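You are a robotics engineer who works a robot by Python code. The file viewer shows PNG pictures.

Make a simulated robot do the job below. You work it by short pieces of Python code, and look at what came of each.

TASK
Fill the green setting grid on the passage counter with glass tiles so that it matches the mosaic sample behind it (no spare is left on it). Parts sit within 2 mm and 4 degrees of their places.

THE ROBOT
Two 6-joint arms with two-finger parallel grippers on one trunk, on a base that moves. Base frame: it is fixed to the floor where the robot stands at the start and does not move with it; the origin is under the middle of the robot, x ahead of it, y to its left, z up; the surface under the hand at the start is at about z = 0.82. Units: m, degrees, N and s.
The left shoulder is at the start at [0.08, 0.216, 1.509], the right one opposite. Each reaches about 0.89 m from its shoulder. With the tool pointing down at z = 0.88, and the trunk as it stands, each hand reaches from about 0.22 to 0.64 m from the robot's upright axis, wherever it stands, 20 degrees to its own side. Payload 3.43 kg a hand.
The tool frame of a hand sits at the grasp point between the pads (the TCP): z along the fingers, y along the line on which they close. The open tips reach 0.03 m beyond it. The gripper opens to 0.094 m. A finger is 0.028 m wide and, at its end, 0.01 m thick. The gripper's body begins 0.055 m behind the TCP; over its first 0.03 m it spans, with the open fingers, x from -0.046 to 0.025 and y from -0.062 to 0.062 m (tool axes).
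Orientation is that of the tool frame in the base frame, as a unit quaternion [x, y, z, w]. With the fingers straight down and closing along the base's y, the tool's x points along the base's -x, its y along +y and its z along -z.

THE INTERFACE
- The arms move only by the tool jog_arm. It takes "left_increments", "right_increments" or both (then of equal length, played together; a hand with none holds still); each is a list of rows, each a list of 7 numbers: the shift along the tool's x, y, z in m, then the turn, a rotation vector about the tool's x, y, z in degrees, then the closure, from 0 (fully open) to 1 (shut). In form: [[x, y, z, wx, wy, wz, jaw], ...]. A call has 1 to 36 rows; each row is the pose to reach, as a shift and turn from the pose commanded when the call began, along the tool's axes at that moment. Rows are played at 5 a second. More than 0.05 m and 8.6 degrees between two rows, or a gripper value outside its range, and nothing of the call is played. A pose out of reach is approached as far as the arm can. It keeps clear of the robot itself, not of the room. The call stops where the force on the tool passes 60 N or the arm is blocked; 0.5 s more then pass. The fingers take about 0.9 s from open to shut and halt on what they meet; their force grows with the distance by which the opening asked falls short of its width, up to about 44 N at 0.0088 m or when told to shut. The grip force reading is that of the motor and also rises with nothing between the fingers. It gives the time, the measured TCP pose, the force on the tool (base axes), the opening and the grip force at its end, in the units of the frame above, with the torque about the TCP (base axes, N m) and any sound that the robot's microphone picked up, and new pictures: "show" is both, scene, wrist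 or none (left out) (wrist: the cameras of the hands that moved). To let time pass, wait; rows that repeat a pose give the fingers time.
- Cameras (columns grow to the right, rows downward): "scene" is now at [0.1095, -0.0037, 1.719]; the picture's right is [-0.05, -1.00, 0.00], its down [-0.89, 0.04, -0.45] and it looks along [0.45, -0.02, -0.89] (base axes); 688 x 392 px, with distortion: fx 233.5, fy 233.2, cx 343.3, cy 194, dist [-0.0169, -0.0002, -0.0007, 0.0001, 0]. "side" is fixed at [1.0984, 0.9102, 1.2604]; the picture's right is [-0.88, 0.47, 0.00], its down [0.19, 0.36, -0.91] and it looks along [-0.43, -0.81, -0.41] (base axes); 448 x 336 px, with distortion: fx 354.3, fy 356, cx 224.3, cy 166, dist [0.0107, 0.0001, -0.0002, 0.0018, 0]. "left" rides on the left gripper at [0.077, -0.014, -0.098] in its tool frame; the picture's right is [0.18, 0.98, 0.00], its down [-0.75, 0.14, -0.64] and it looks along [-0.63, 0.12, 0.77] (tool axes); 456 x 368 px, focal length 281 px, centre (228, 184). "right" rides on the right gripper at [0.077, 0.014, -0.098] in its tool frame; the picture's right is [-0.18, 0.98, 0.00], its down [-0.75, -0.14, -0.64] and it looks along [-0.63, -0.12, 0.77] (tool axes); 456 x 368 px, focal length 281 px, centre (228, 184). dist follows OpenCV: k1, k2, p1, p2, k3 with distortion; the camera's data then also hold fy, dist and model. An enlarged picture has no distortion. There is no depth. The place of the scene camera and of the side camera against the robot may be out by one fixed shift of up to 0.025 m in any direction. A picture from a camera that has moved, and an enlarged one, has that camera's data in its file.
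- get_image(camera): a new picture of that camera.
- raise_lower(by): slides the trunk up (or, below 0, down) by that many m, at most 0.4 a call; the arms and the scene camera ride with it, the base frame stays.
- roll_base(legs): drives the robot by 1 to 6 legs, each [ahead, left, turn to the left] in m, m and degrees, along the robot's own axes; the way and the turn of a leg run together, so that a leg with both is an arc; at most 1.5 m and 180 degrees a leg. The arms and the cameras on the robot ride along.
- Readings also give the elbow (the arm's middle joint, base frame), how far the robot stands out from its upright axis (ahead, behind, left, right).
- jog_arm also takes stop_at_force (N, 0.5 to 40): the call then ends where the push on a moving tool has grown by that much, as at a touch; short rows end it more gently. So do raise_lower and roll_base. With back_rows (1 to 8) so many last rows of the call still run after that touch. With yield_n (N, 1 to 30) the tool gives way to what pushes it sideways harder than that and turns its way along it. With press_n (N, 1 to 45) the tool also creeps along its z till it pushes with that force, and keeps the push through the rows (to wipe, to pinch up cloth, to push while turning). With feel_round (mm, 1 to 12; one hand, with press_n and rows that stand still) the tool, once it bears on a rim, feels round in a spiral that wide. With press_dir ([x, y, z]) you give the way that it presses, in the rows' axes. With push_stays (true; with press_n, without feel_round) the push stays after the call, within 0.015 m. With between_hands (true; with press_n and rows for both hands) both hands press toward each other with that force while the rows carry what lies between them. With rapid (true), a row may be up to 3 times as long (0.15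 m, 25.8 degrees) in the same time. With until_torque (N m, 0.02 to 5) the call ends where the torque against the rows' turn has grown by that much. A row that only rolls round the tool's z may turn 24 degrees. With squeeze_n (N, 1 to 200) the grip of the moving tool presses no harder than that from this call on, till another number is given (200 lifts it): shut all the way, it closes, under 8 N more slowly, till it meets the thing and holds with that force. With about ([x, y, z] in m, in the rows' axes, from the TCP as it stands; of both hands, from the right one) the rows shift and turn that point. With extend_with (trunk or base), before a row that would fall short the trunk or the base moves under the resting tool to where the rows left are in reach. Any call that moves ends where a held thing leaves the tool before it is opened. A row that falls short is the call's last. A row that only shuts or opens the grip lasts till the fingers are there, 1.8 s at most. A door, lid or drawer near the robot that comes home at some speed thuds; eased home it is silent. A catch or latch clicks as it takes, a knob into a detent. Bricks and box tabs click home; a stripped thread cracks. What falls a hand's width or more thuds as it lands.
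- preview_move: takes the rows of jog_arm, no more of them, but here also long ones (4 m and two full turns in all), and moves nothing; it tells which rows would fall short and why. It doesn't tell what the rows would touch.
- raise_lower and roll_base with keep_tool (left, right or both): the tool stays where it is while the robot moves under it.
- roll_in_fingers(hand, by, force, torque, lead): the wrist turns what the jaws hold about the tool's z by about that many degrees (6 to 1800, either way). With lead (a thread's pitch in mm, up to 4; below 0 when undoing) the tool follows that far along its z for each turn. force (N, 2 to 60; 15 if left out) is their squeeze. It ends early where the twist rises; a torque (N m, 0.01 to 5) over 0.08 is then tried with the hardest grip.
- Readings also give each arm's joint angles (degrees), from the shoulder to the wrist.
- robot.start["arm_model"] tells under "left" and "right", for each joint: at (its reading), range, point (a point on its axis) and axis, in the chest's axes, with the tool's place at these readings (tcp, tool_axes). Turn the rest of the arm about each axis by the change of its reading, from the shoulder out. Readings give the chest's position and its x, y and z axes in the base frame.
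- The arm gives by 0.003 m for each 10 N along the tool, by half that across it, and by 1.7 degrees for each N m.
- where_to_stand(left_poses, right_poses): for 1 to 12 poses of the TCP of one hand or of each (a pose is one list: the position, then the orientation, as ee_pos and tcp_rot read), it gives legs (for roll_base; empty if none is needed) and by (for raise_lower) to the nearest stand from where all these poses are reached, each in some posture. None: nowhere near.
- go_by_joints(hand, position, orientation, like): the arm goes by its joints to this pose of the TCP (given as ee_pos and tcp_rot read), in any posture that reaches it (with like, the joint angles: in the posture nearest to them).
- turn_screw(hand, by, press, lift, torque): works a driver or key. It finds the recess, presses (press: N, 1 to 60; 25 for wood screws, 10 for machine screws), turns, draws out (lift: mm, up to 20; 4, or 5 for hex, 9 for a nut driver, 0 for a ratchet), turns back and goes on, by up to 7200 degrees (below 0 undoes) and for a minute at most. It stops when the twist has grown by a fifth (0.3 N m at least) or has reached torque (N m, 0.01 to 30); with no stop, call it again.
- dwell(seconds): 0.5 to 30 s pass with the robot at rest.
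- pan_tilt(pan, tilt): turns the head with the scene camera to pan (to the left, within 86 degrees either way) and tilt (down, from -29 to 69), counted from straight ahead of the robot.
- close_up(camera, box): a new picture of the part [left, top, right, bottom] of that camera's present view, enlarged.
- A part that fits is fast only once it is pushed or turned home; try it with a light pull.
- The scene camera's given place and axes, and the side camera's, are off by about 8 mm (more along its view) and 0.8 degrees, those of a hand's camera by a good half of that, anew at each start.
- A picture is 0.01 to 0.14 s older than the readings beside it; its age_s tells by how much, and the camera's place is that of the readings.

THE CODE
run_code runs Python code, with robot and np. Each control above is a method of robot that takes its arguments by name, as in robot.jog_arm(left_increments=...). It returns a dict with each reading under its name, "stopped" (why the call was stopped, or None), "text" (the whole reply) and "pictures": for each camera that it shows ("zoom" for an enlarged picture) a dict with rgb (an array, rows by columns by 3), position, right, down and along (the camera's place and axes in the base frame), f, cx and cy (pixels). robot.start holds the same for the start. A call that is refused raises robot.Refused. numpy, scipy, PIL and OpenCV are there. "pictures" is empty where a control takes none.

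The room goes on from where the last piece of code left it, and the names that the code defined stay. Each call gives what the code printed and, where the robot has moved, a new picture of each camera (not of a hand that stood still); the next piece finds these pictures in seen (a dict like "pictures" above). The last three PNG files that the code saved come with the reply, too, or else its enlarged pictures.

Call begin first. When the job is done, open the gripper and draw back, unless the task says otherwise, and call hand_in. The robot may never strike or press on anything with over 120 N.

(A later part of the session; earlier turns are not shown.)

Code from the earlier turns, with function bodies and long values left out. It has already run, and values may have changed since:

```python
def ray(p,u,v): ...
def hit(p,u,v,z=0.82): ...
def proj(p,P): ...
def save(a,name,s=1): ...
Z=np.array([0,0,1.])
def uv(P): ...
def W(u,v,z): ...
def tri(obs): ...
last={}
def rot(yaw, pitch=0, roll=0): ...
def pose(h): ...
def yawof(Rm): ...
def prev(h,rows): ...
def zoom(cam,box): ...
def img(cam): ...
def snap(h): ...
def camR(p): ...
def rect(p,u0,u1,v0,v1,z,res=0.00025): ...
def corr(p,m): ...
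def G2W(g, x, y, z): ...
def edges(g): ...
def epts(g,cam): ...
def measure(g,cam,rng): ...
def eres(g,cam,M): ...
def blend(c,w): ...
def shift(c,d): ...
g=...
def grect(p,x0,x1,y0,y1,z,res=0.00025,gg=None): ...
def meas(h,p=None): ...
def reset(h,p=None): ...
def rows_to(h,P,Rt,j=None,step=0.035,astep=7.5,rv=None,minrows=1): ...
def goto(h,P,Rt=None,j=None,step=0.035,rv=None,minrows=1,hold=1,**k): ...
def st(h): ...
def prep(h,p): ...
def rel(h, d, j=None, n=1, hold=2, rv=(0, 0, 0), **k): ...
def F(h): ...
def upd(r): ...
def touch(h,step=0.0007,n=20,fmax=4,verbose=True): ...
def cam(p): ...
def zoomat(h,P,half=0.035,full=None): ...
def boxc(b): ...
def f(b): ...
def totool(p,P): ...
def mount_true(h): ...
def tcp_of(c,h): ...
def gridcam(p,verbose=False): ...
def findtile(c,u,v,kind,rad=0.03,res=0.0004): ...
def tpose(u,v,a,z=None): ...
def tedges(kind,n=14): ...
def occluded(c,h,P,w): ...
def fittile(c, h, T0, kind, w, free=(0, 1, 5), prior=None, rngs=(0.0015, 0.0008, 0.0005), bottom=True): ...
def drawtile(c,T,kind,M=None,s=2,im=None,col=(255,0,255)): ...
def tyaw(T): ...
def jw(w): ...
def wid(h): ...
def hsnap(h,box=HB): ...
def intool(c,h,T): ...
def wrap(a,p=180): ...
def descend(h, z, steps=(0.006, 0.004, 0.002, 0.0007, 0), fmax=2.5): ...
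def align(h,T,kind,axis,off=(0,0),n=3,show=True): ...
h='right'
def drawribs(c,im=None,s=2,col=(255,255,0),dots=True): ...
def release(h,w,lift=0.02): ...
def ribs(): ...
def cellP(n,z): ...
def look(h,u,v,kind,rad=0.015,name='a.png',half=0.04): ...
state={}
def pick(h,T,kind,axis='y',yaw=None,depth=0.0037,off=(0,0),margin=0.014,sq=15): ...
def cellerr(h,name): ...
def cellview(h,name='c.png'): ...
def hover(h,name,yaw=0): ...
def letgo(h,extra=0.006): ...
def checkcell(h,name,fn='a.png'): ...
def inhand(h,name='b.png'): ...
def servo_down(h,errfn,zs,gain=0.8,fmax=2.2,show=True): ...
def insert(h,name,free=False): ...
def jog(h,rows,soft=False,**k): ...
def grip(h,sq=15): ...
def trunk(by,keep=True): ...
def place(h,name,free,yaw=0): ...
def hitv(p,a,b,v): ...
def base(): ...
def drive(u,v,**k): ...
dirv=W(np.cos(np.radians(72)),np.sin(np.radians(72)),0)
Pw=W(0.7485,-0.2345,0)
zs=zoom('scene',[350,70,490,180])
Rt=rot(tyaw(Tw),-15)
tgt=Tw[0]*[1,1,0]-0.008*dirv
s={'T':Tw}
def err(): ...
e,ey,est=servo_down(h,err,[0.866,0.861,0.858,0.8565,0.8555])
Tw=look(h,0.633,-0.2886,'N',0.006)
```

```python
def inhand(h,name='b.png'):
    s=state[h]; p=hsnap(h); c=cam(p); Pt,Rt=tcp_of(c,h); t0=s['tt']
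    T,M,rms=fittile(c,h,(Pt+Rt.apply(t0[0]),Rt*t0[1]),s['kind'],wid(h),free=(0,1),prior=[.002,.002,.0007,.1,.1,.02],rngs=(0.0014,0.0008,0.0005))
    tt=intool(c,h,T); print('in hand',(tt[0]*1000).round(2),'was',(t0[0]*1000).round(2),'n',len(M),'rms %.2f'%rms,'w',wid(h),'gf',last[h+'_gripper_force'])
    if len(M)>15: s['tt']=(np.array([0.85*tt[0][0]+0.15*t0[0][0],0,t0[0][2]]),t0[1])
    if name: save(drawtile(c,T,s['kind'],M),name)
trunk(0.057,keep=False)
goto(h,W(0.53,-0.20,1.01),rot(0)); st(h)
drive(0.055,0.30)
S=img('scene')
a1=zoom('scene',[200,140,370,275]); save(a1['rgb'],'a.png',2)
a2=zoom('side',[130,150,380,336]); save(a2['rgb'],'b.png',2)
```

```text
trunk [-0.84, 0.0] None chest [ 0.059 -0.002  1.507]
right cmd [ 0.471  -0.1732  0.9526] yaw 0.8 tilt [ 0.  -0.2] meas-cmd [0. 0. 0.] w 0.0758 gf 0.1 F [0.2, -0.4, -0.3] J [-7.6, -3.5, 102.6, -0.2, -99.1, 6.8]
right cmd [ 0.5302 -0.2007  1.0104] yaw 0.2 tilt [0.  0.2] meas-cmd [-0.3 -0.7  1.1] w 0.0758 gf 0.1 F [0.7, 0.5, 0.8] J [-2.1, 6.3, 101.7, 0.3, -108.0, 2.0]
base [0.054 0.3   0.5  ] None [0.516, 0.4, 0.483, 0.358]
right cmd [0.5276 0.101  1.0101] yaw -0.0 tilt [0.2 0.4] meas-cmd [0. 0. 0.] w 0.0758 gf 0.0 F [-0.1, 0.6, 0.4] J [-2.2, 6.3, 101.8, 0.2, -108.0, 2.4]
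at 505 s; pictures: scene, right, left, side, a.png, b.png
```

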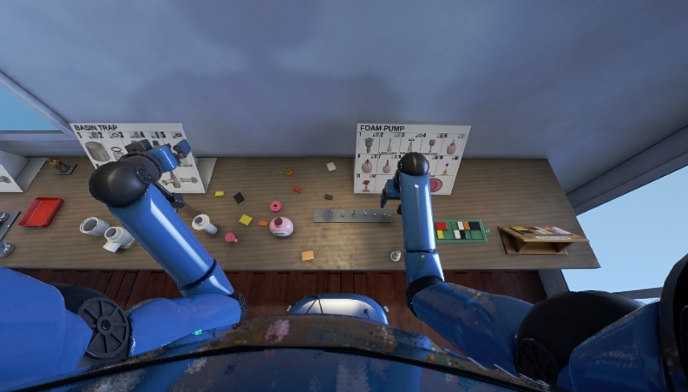

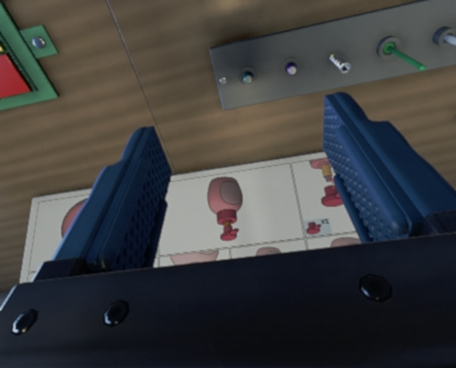

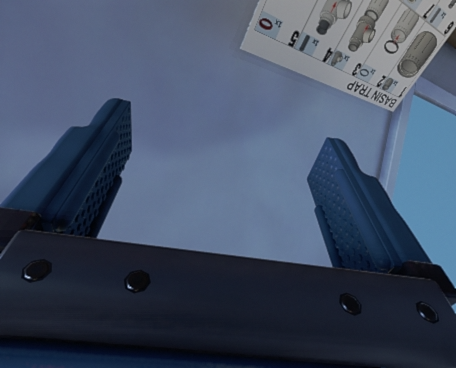

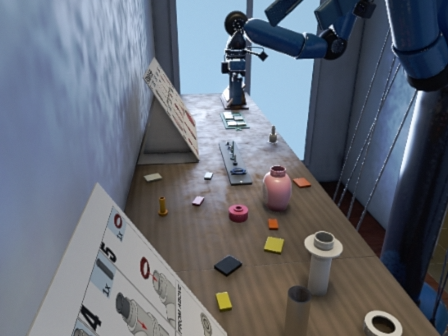

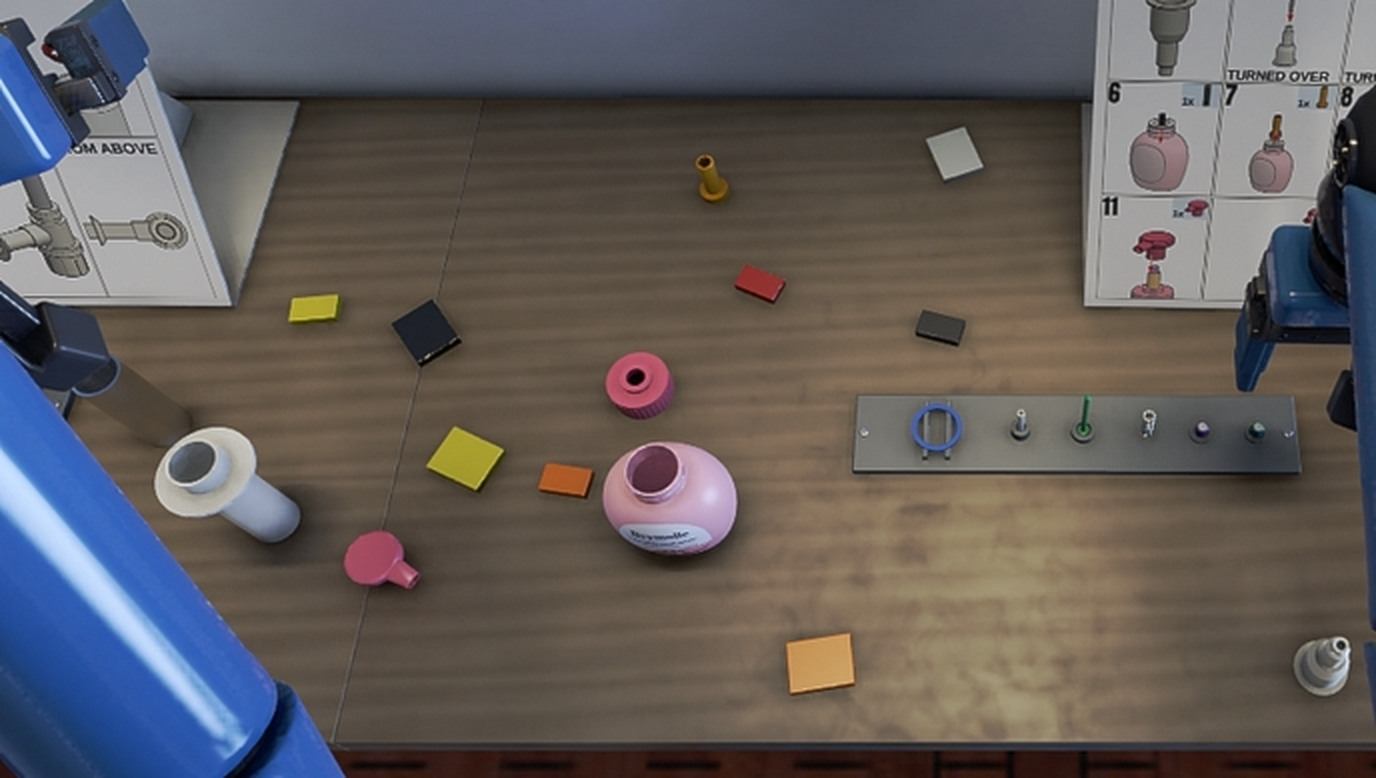

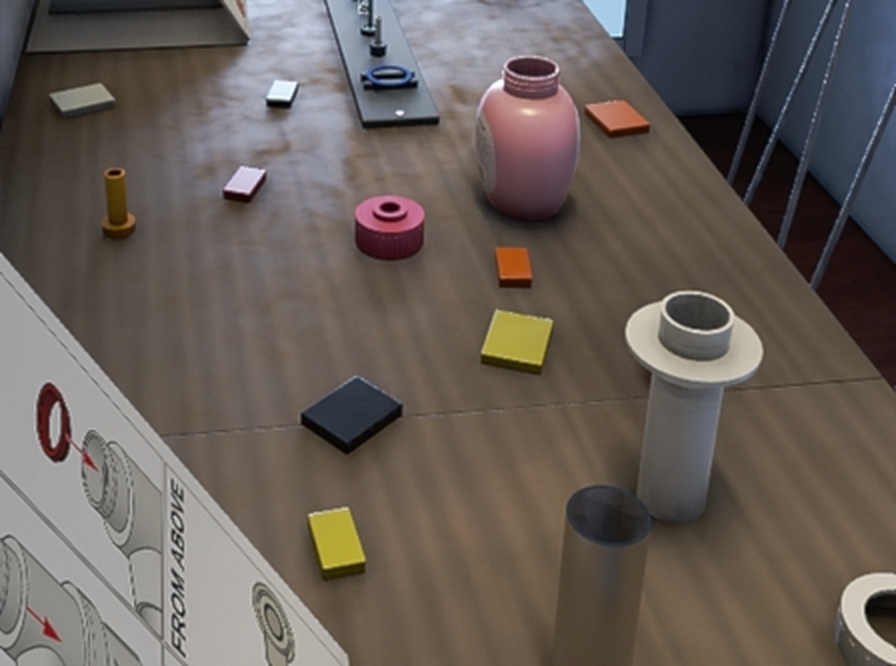

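```python
OFF=np.array([0.0,0.0,0])
print('screw',uv(hit(S,487,231,0.826)).round(4),uv(G2W(g,0,-0.119,0.826)).round(4))
pts={'oW':((821,662),(618,115)),'kN2':((940,325),(282,90)),'rN':((760,281),(245,181)),'yW':((465,456),(517,338)),'yN2':((314,307),(335,538)),
 'kWs':((425,329),(352,407)),'oNs':((565,478),(513,262)),'wWs':((954,152),(82,96)),'bottle top':((654,467),(531,67)),'pipe top':((191,460),(696,310)),'tube top':((96,372),(609,514)),'gold top':((705,162),(115,173)),'cap':((636,375),(390,206))}
A1,A2=a1,a2; res={}
for n,(p1,p2) in pts.items():
    X,e=tri([(A1,p1[0]/2,p1[1]/2),(A2,p2[0]/2,p2[1]/2)]); res[n]=uv(hit(A1,p1[0]/2,p1[1]/2,0.828)); print(n,uv(X).round(3),round(e[0],3),res[n].round(3))
print('basin placard corner',uv(hit(A1,232/2,305/2)).round(3),'foam placard corner',uv(hit(A1,1086/2,305/2)).round(3),'tray',uv(hit(A1,857/2,395/2)).round(3))
```

```text
screw [ 0.4743 -0.2756  0.826 ] [ 0.4924 -0.305   0.826 ]
oW [0.38  0.433 0.833] 0.005 [0.376 0.436 0.828]
kN2 [0.629 0.364 0.832] 0.003 [0.628 0.365 0.828]
rN [0.664 0.503 0.833] 0.0 [0.666 0.504 0.828]
yW [0.52  0.698 0.837] 0.002 [0.522 0.702 0.828]
yN2 [0.636 0.834 0.84 ] 0.001 [0.643 0.842 0.828]
kWs [0.618 0.747 0.839] 0.0 [0.624 0.753 0.828]
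oNs [0.505 0.624 0.836] 0.003 [0.505 0.628 0.828]
wWs [0.784 0.358 0.832] 0.001 [0.786 0.359 0.828]
bottle top [0.479 0.536 0.924] 0.002 [0.514 0.566 0.828]
pipe top [0.477 0.822 0.94 ] 0.002 [0.519 0.898 0.828]
tube top [0.544 0.916 0.923] 0.0 [0.588 0.99  0.828]
gold top [0.747 0.547 0.869] 0.001 [0.776 0.559 0.828]
cap [0.575 0.58  0.854] 0.001 [0.586 0.589 0.828]
basin placard corner [0.649 0.91  0.82 ] foam placard corner [0.65  0.254 0.82 ] tray [0.574 0.425 0.82 ]
at 505 s; pictures: none, as the robot has not moved
```

```python
goto(h,W(0.42,0.33,0.99),rot(5)); goto(h,W(0.385,0.405,0.93),rot(7)); st(h)
To=look(h,0.391,0.413,'W',0.012,name='c.png')
pick(h,To,'W',yaw=7,depth=0.0031)
```

```text
right cmd [0.3859 0.405  0.9306] yaw 7.0 tilt [-0.  0.] meas-cmd [1.9 0.2 1. ] w 0.0758 gf 0.0 F [-0.1, -0.2, 0.8] J [-51.6, 7.7, 85.9, 0.0, -93.7, 44.7]
tile [0.3828 0.4114 0.828 ] yaw 9.9 score 1.26 n 70 rms 0.19
  z 0.8557 est 0.8564 err [-0.71 -0.52] yaw 0.28 F [ 0.2  0.  -0. ]
  z 0.8552 est 0.8555 err [-0.46 -0.61] yaw -0.28 F [-0.3  0.4 -0.4]
  z 0.8550 est 0.8550 err [0.09 0.41] yaw -0.16 F [0.  0.2 0.2]
top in tool z: by readings 27.0, by size 28.0
in hand [ 0.22 -0.01 26.98] was [-0.14  0.   26.99] n 38 rms 0.32 w 0.0423 gf 12.8
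at 521 s; pictures: scene, right, left, side, c.png, a.png, b.png
```

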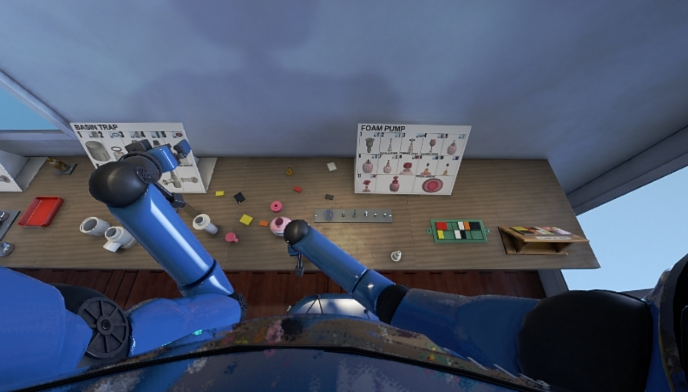

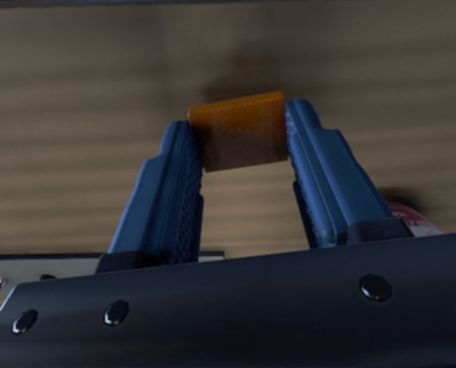

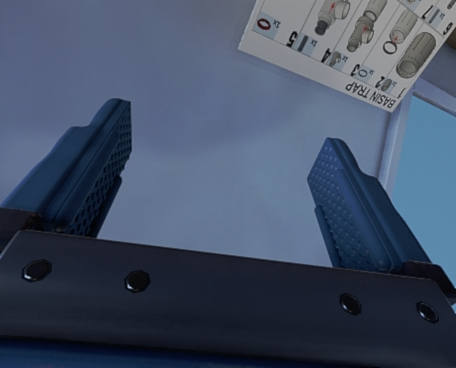

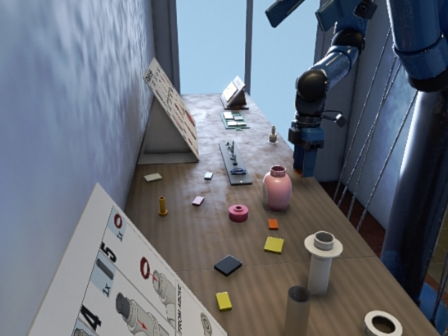

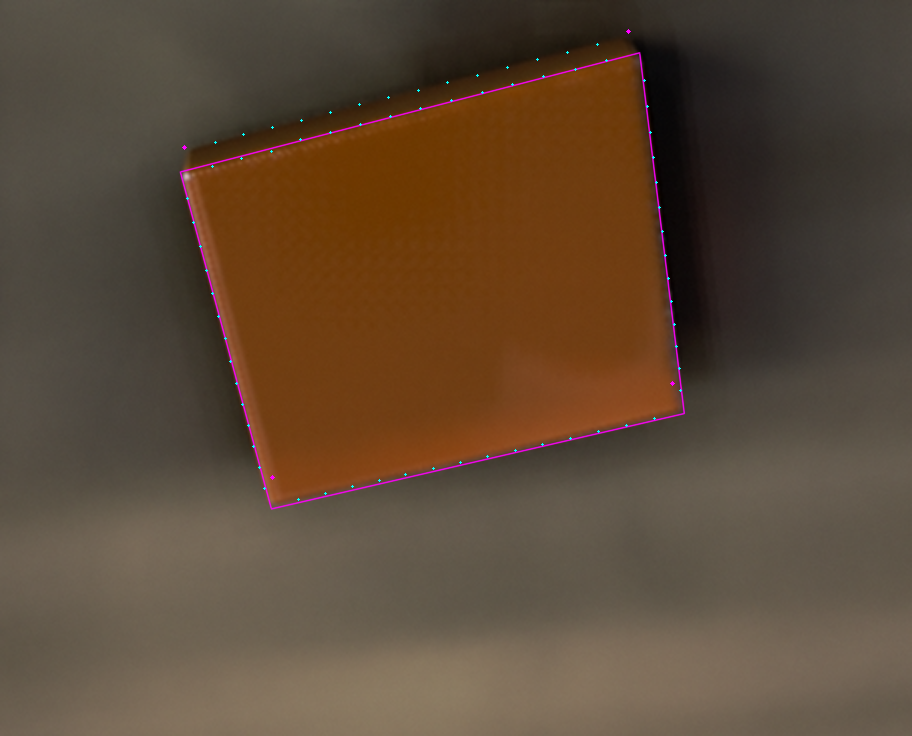

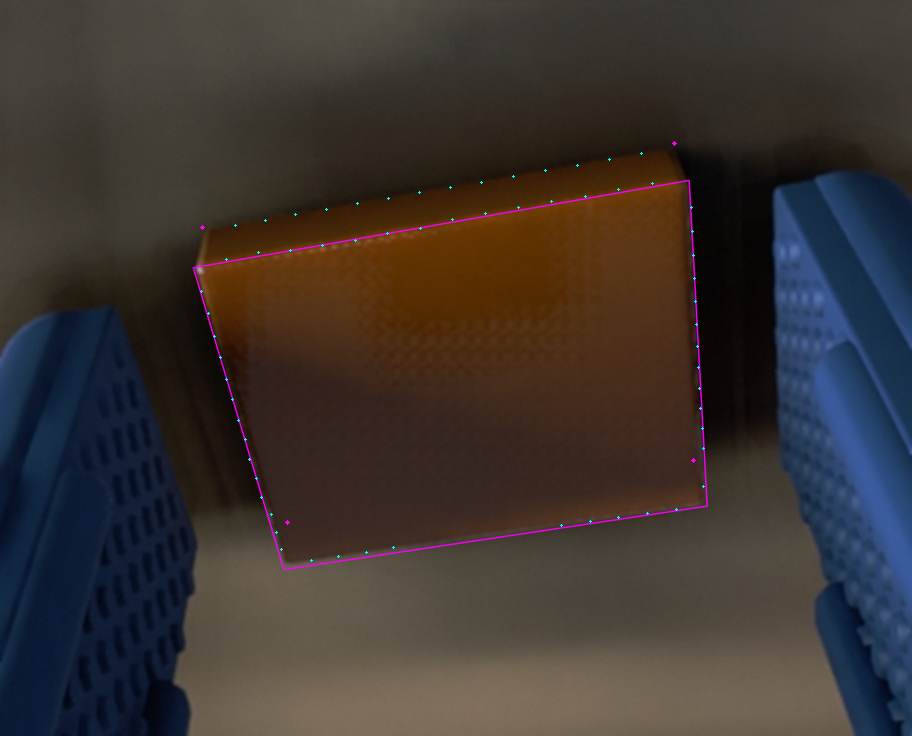

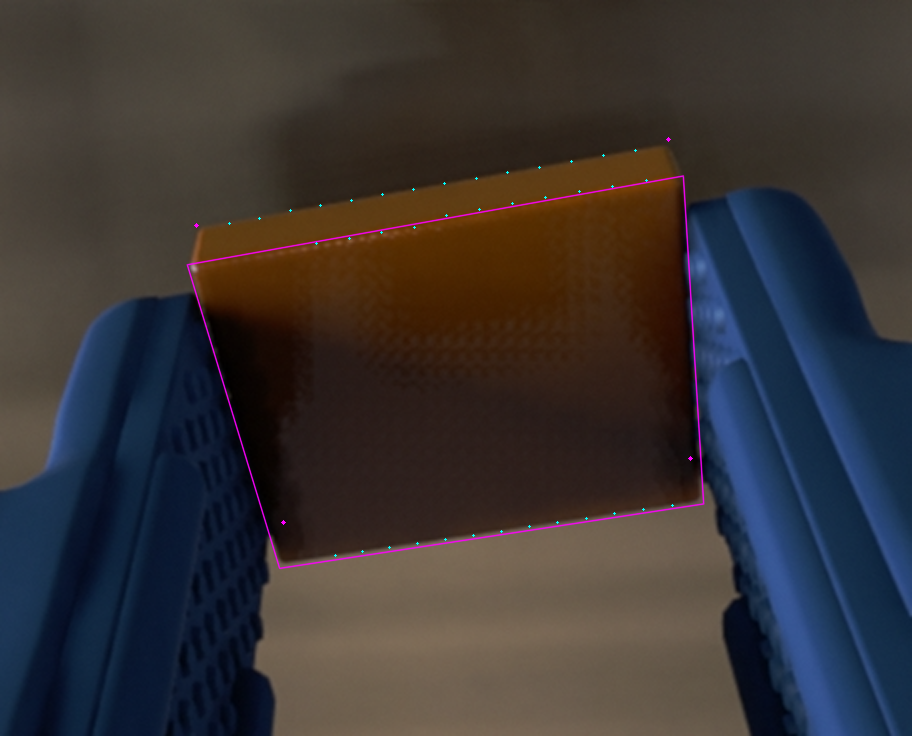

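```python
goto(h,W(0.40,0.36,0.955),rot(5)); goto(h,W(0.48,0.08,0.955),rot(0)); goto(h,W(0.475,-0.12,0.93),rot(0)); st(h)
def gridcheck():
    c,d=gridcam(snap(h),True)
    return np.linalg.norm(d[:3])<0.002
if gridcheck(): place(h,'N2',False)
```

```text
right cmd [ 0.475  -0.1199  0.9304] yaw -0.0 tilt [ 0. -0.] meas-cmd [-0.1  0.7  1.9] w 0.0423 gf 12.6 F [-0.6, -0.2, 0.0] J [31.5, 6.0, 88.1, -0.2, -94.0, -31.3]
grid fit n 86 rms 0.21 d [-0.38  0.22  0.24] [ 0.05 -0.03 -0.03]
  z 0.8729 est 0.8729 err [-0.2  -0.37] yaw 0.16 F [0.  0.2 0.1]
  z 0.8705 est 0.8709 err [-0.3   0.65] yaw 0.16 F [ 0.   0.2 -0.5]
  z 0.8700 est 0.8700 err [ 0.44 -0.39] yaw 0.18 F [ 0.4 -0.2 -0.1]
  z 0.8662 est 0.8665 err [0.46 0.53] yaw 0.17 F [-0.2 -0.1  0.1]
  z 0.8658 est 0.8659 err [0.26 0.62] yaw 0.16 F [-0.1 -0.1 -0.1]
  z 0.8651 est 0.8651 err [-0.91  0.59] yaw 0.15 F [-0.  -0.  -0.1]
expected stop at TCP z 0.8629
  z 0.8636 bottom 0.8286 err [-0.48 -0.12] F [-0.6  0.2  2.9]
N2 off [0.37 0.   0.  ] yaw 0.08 n 51 rms 0.20
at 543 s; pictures: scene, right, side, c.png, a.png
```

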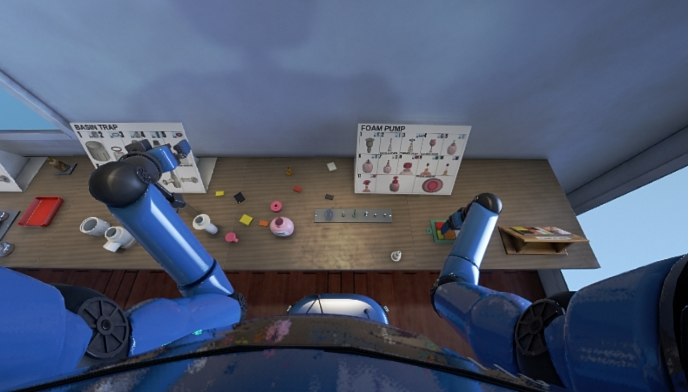

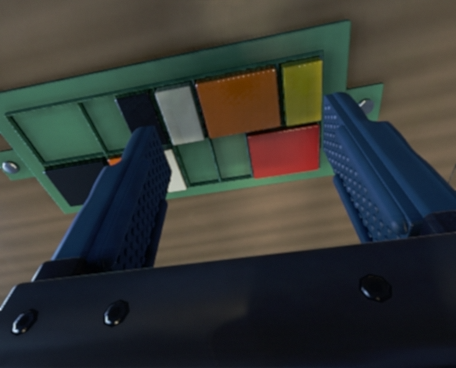

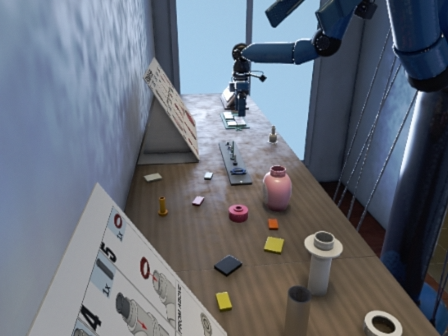

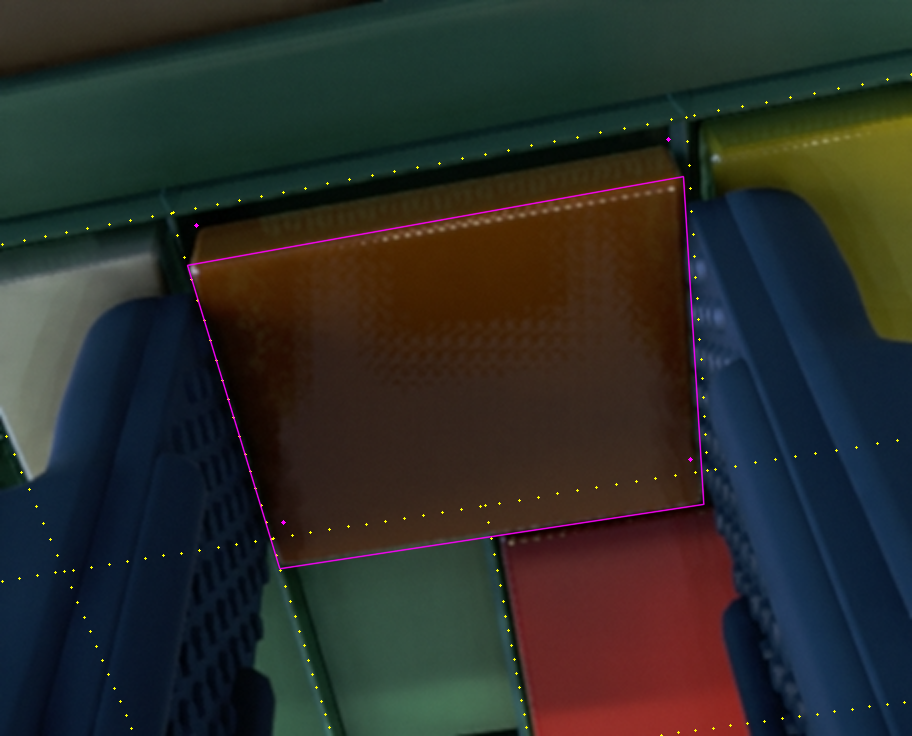

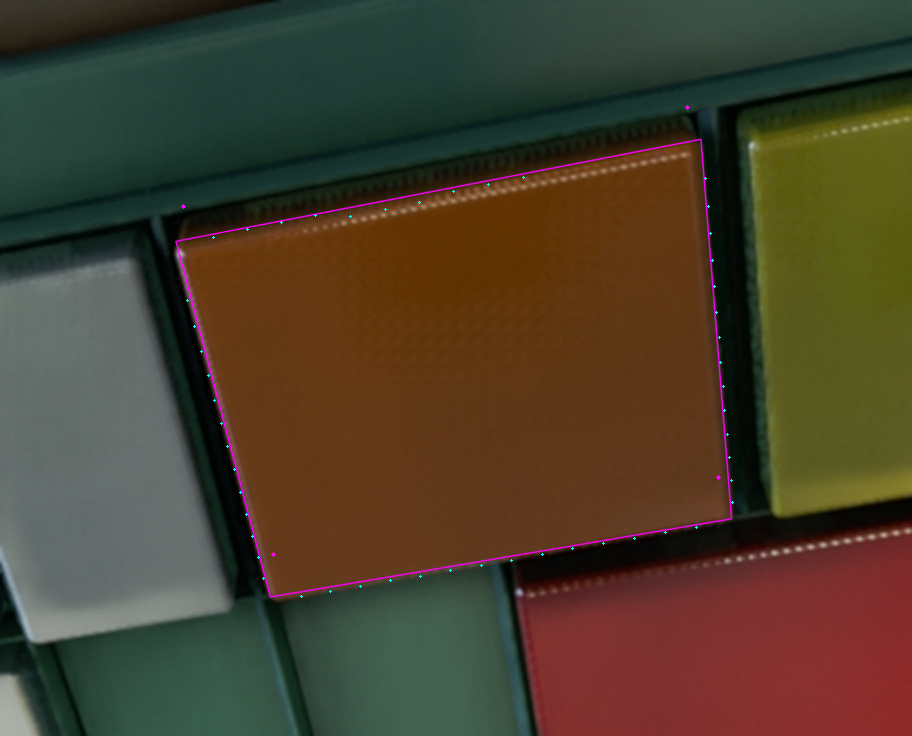

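```python
goto(h,W(0.49,-0.12,0.99),rot(-10),j=jw(0.04)); goto(h,W(0.56,0.12,1.03),rot(-55)); goto(h,W(0.635,0.345,1.06),rot(-100)); st(h)
trunk(-0.13,keep=False)
Tk=look(h,0.640,0.342,'N',0.012,name='c.png')
```

```text
right cmd [0.635  0.3452 1.0595] yaw -100.0 tilt [-0. -0.] meas-cmd [-0.8  0.8 -2.8] w 0.0413 gf 0.1 F [0.2, 0.2, -0.2] J [-27.4, 35.7, 65.9, 0.0, -101.7, 127.5]
trunk [-0.709, 0.131] None chest [0.057 0.303 1.379]
right cmd [0.6337 0.3471 0.9282] yaw -100.1 tilt [-0.1 -0.2] meas-cmd [0. 0. 0.] w 0.0415 gf 0.0 F [0.6, 0.9, 1.0] J [-27.4, 35.8, 65.8, 0.0, -101.7, 127.5]
tile [0.6353 0.3436 0.828 ] yaw 75.1 score 0.77 n 35 rms 0.15
at 552 s; pictures: scene, right, left, side, c.png
```

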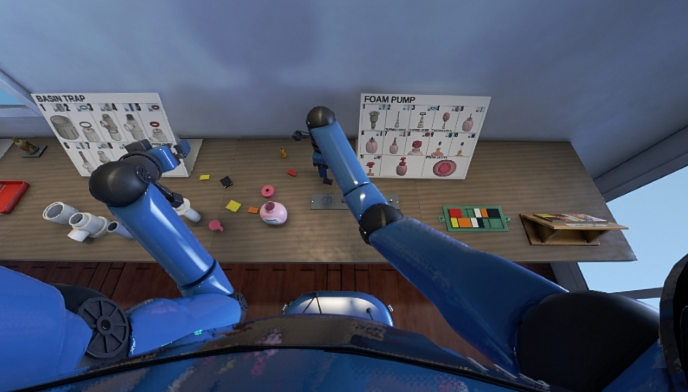

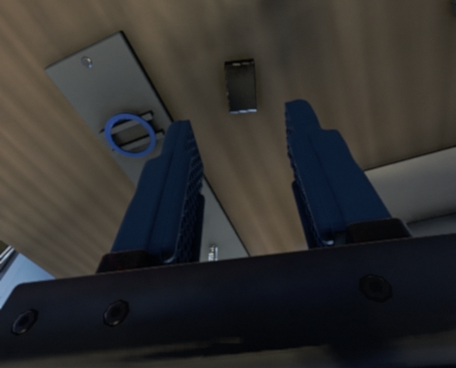

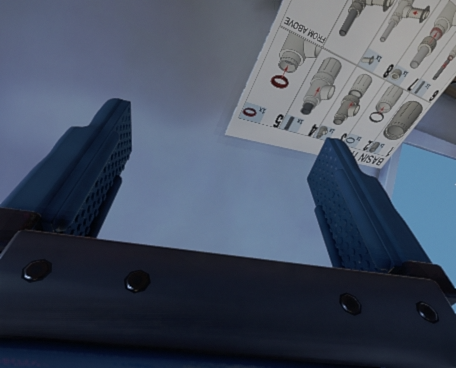

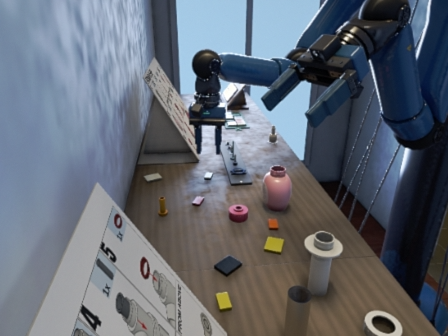

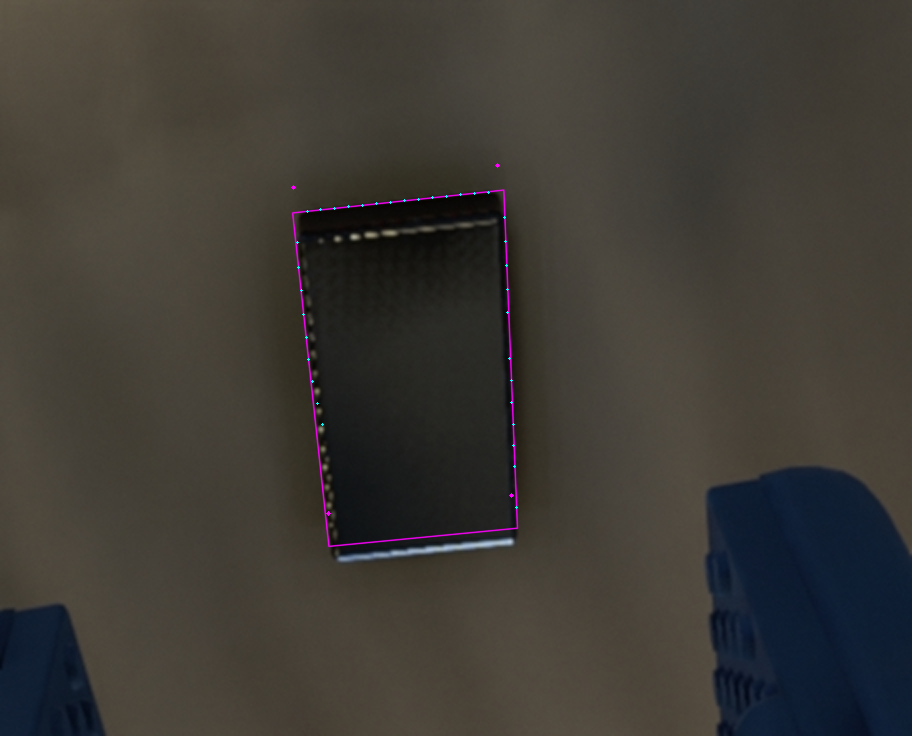

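```python
T0=(Tk[0]+0.0022*W(-0.26,-0.966,0),Tk[1]); c=cam(zoomat(h,T0[0]))
Tk,M,rms=fittile(c,h,T0,'N',wid(h),rngs=(0.0008,0.0005)); save(drawtile(c,Tk,'N',M),'c.png'); print(uv(Tk[0]),tyaw(Tk),len(M),rms)
pick(h,Tk,'N',yaw=-105,depth=0.0031)
```

```text
[0.63437286 0.34145449 0.828     ] 75.79847319633588 64 0.30462649155292254
  z 0.8579 est 0.8577 err [-0.87 -0.57] yaw 1.02 F [-0.3  0.3  0.5]
  z 0.8554 est 0.8556 err [0.13 0.36] yaw -0.77 F [ 0.2  0.4 -0.4]
  z 0.8553 est 0.8551 err [ 0.82 -0.35] yaw -0.01 F [0.3 0.2 0. ]
top in tool z: by readings 27.1, by size 29.0
in hand [-0.75  0.07 27.12] was [-0.04  0.   27.12] n 33 rms 0.12 w 0.0191 gf 12.3
at 564 s; pictures: scene, right, side, c.png, a.png, b.png
```

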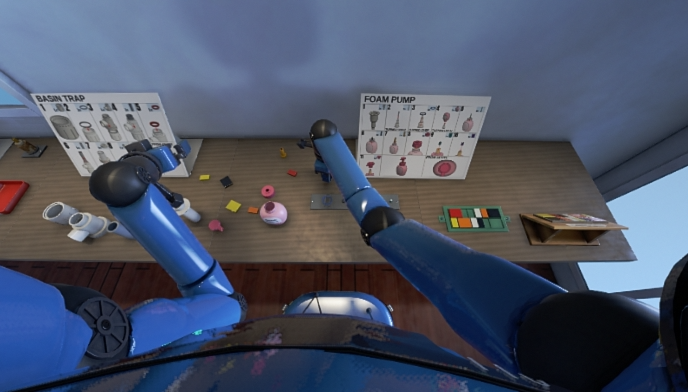

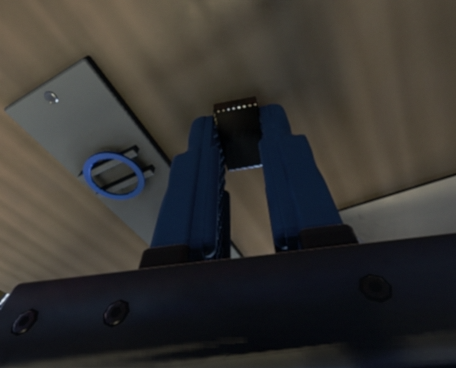

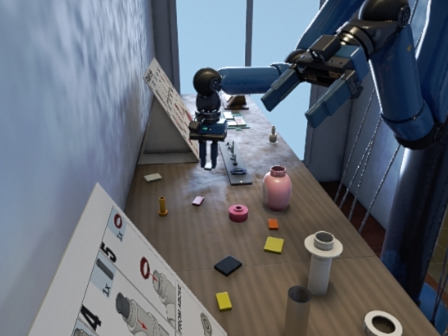

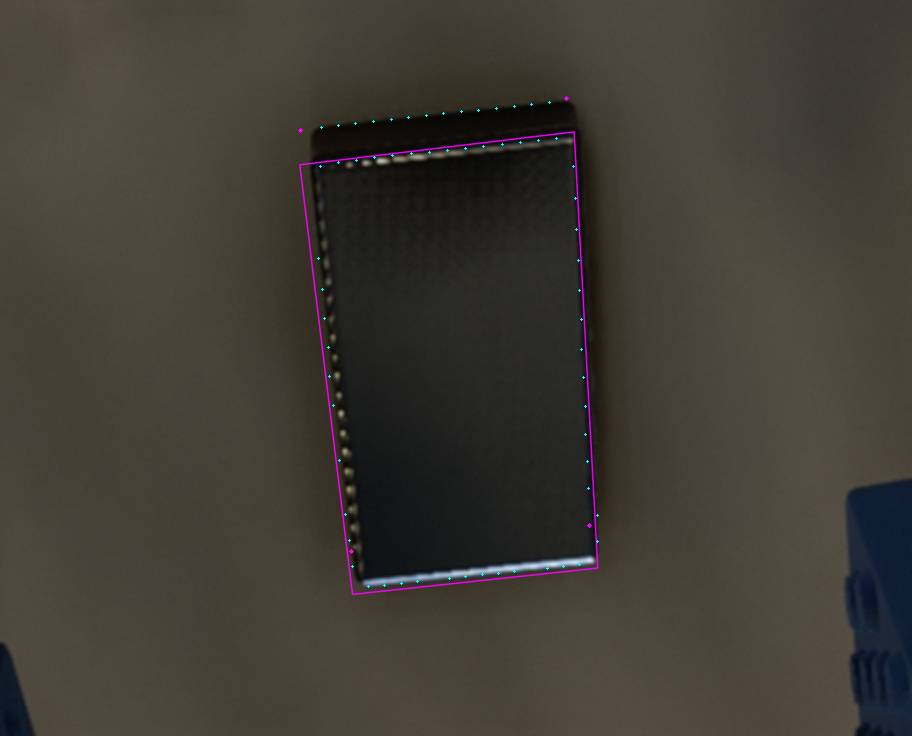

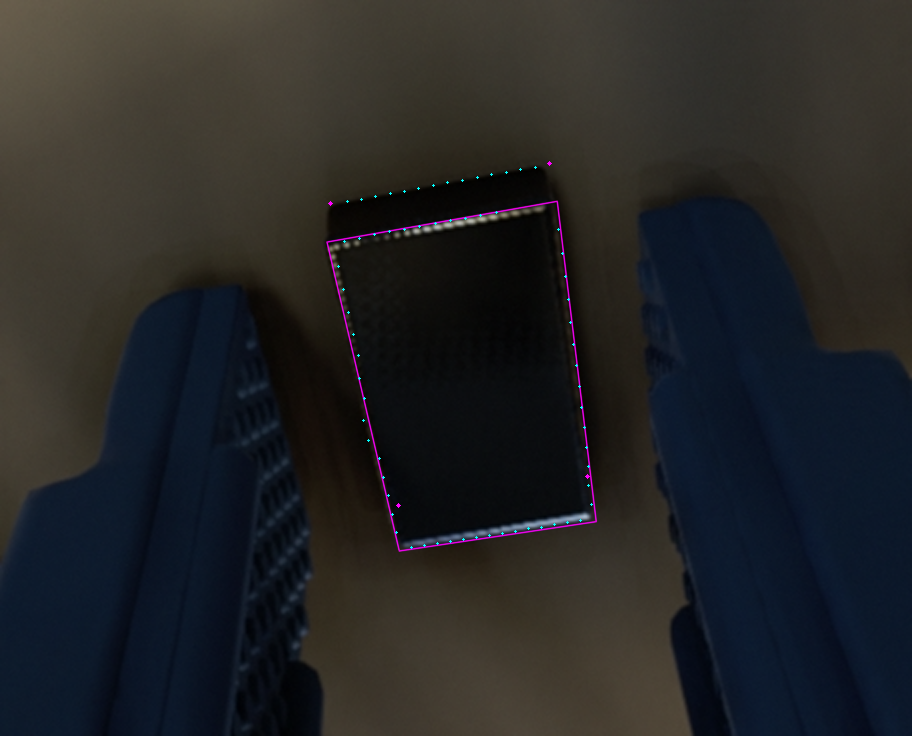

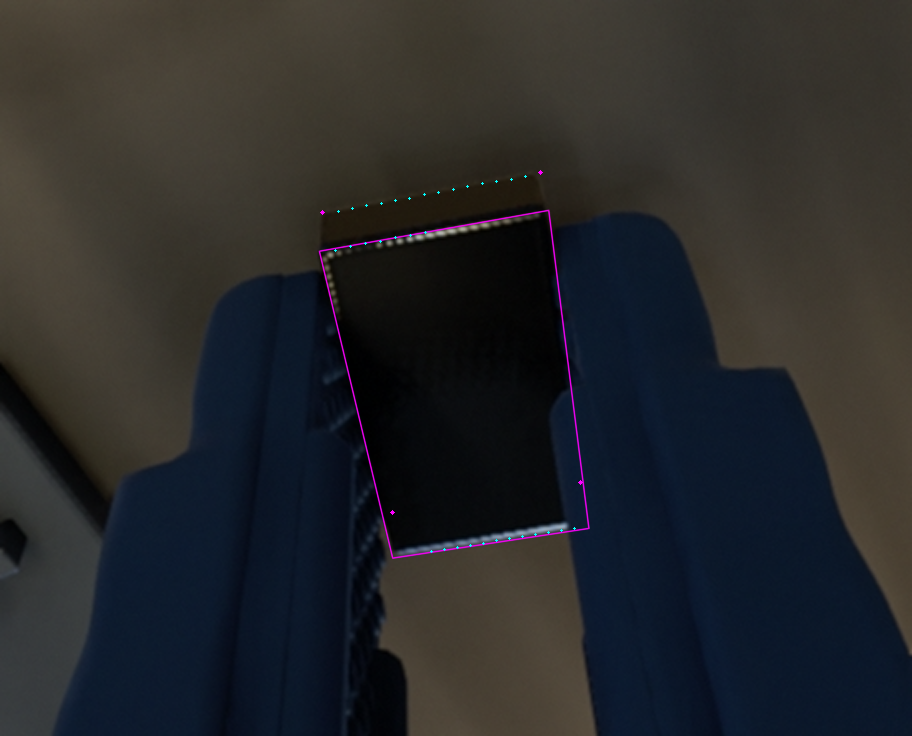

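```python
trunk(0.13,keep=False)
goto(h,W(0.56,0.14,1.01),rot(-55)); goto(h,W(0.51,-0.10,0.98),rot(-5)); goto(h,W(0.51,-0.15,0.92),rot(0)); st(h)
inhand(h)
if gridcheck(): place(h,'F2',False)
```

```text
trunk [-0.839, 0.001] None chest [0.057 0.303 1.508]
right cmd [0.6324 0.3415 1.0147] yaw -105.2 tilt [ 0.1 -0.1] meas-cmd [0. 0. 0.] w 0.0191 gf 12.8 F [0.3, -0.4, 0.2] J [-27.1, 34.8, 59.6, -0.1, -94.3, 132.4]
off by [ 1.2  1.  -4. ]
right cmd [ 0.5104 -0.1503  0.9201] yaw 0.0 tilt [-0.1  0.1] meas-cmd [ 0.5 -1.  -0.4] w 0.0191 gf 12.7 F [-0.1, 0.2, -0.8] J [32.7, 14.7, 74.6, 0.1, -89.7, -32.7]
in hand [-0.9  -0.01 27.12] was [-0.64  0.   27.12] n 17 rms 0.21 w 0.0191 gf 12.7
grid fit n 55 rms 0.1 d [-0.2   0.21  0.08] [0.01 0.01 0.03]
  z 0.8732 est 0.8732 err [0.29 0.39] yaw -0.08 F [ 0.2 -0.2  0.1]
  z 0.8715 est 0.8715 err [-0.56  0.51] yaw -0.06 F [-0.1  0.2  0.1]
  z 0.8701 est 0.8701 err [-0.17 -0.07] yaw -0.06 F [ 0.2  0.2 -0.3]
  z 0.8676 est 0.8674 err [-0.53  0.16] yaw -0.08 F [ 0.   0.5 -0.2]
  z 0.8662 est 0.8662 err [0.28 0.19] yaw -0.07 F [-0.1  0.  -0.4]
  z 0.8649 est 0.8650 err [0.09 0.2 ] yaw -0.06 F [ 0.2 -0.2 -0.1]
expected stop at TCP z 0.8629
  z 0.8637 bottom 0.8285 err [-0.12 -0.78] F [-0.4  1.3  2.2]
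F2 off [-0.06 -0.74  0.  ] yaw 1.46 n 43 rms 0.29
at 589 s; pictures: scene, right, left, side, b.png, c.png, a.png
```

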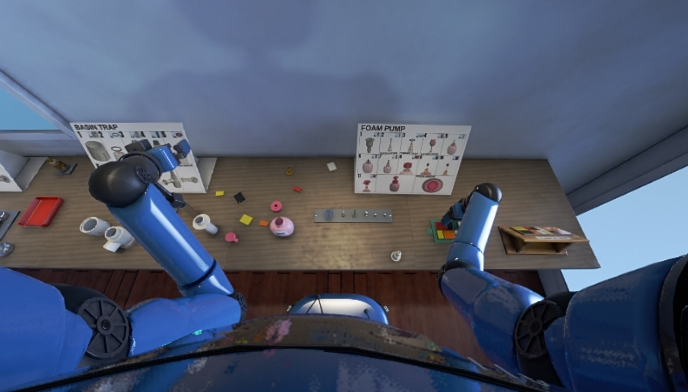

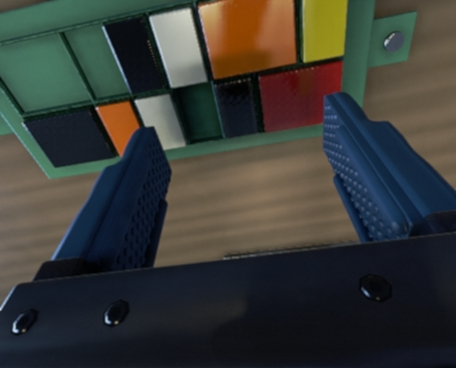

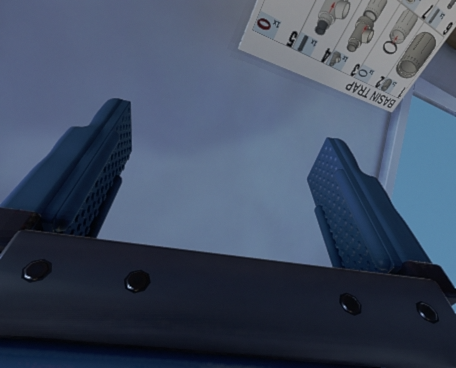

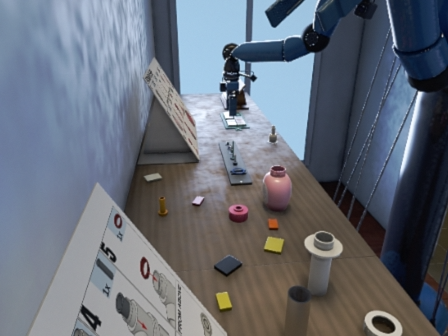

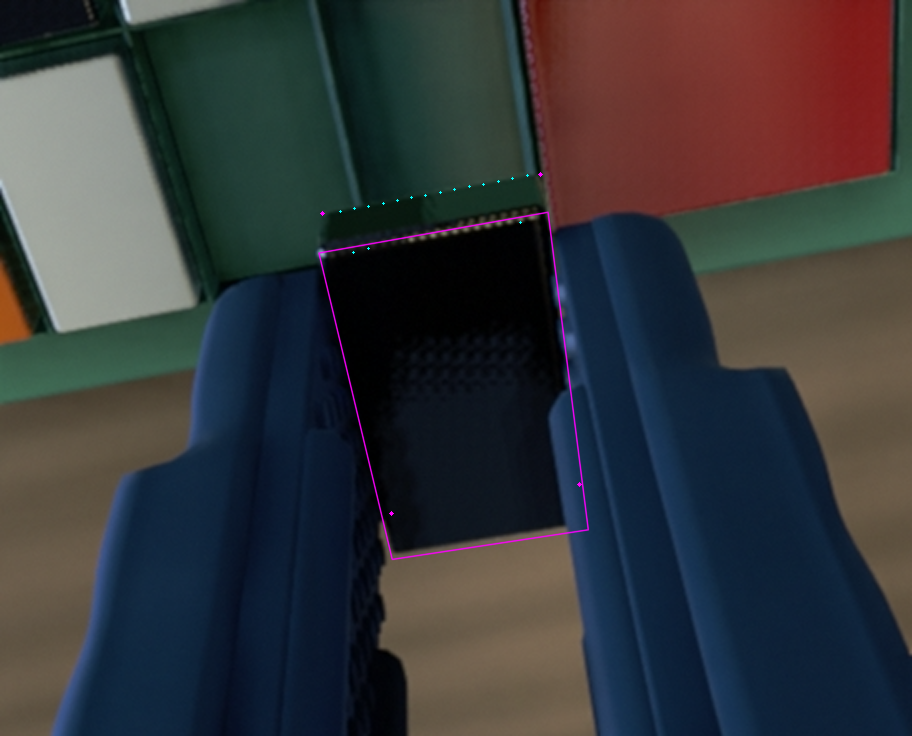

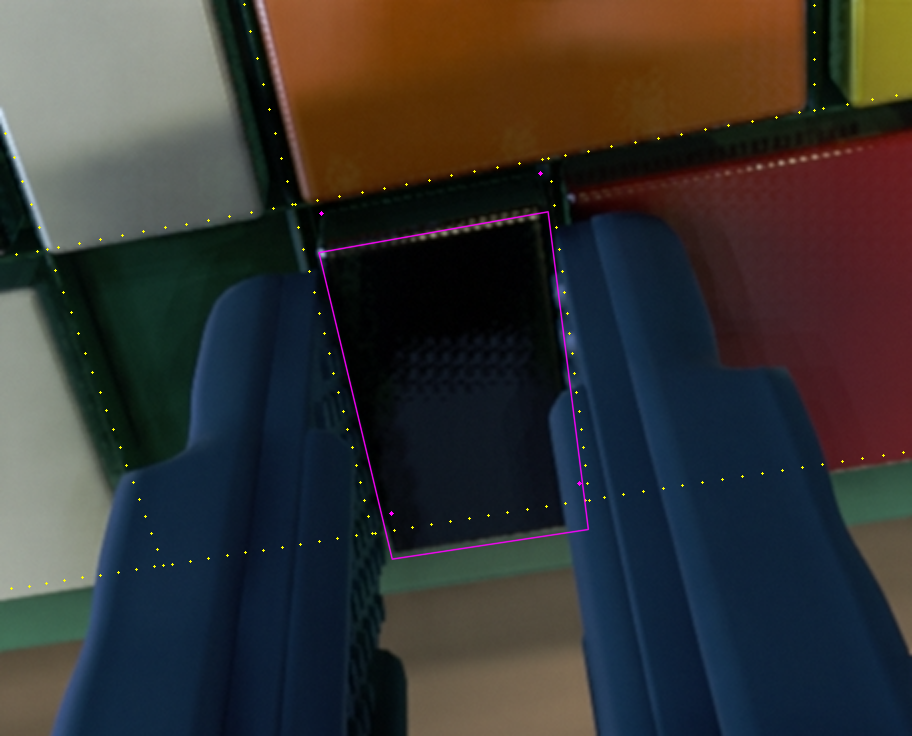

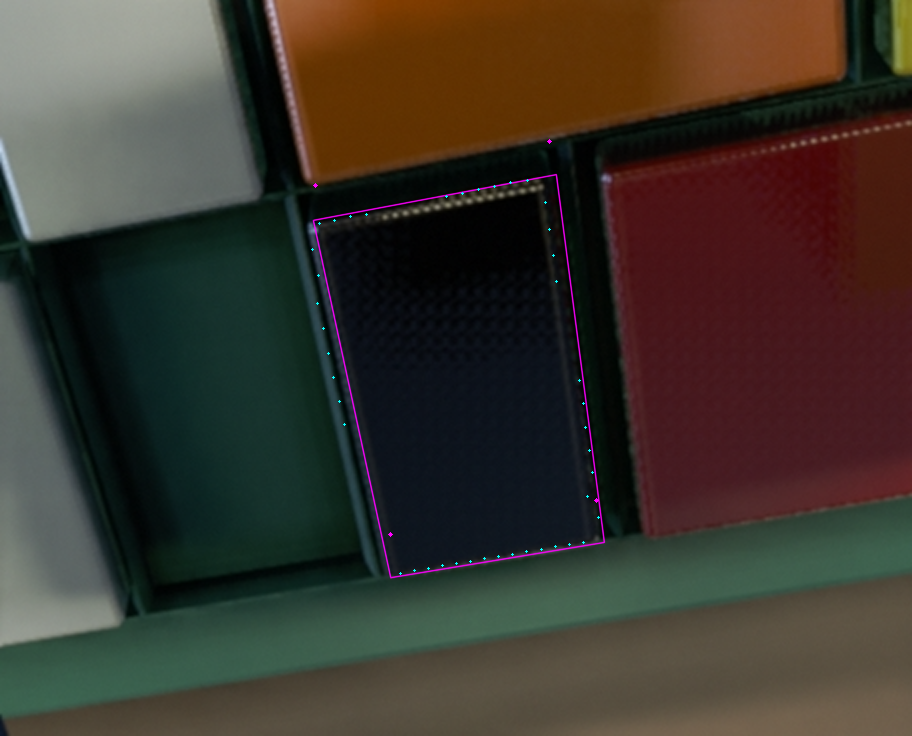

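```python
goto(h,W(0.55,-0.05,1.0),rot(10)); goto(h,W(0.57,0.25,1.04),rot(45)); st(h)
drive(0.055,0.65)
goto(h,W(0.535,0.665,1.03),rot(60),j=0); st(h)
w1=snap(h); Ty=look(h,0.533,0.680,'W',0.012,name='c.png')
goto(h,W(0.60,0.72,1.04),rot(110)); w2=snap(h)
save(np.hstack([w1['rgb'],w2['rgb']]),'a.png',2)
```

```text
off by [-1.9 -4.2  0.6]
right cmd [0.5697 0.2493 1.0401] yaw 45.0 tilt [0. 0.] meas-cmd [-1.9 -3.  -0.3] w 0.0754 gf 0.1 F [0.5, -0.3, -0.3] J [-20.1, 18.0, 91.4, 0.0, -109.3, -24.8]
base [0.061 0.653 0.6  ] None [0.563, 0.4, 0.484, 0.357]
right cmd [0.5715 0.5994 1.0395] yaw 45.3 tilt [-0.   0.3] meas-cmd [0. 0. 0.] w 0.0754 gf 0.1 F [0.7, 0.9, 0.8] J [-20.1, 18.0, 91.3, 0.1, -109.3, -24.8]
right cmd [0.535  0.665  1.0296] yaw 60.0 tilt [ 0. -0.] meas-cmd [ 0.5 -0.1 -0.3] w 0.0941 gf 0.2 F [-0.5, -0.6, -0.1] J [-29.5, 16.9, 90.9, -0.1, -107.8, -30.2]
tile [0.5236 0.6744 0.828 ] yaw 156.3 score 1.13 n 39 rms 0.04
at 599 s; pictures: scene, right, left, side, c.png, a.png
```

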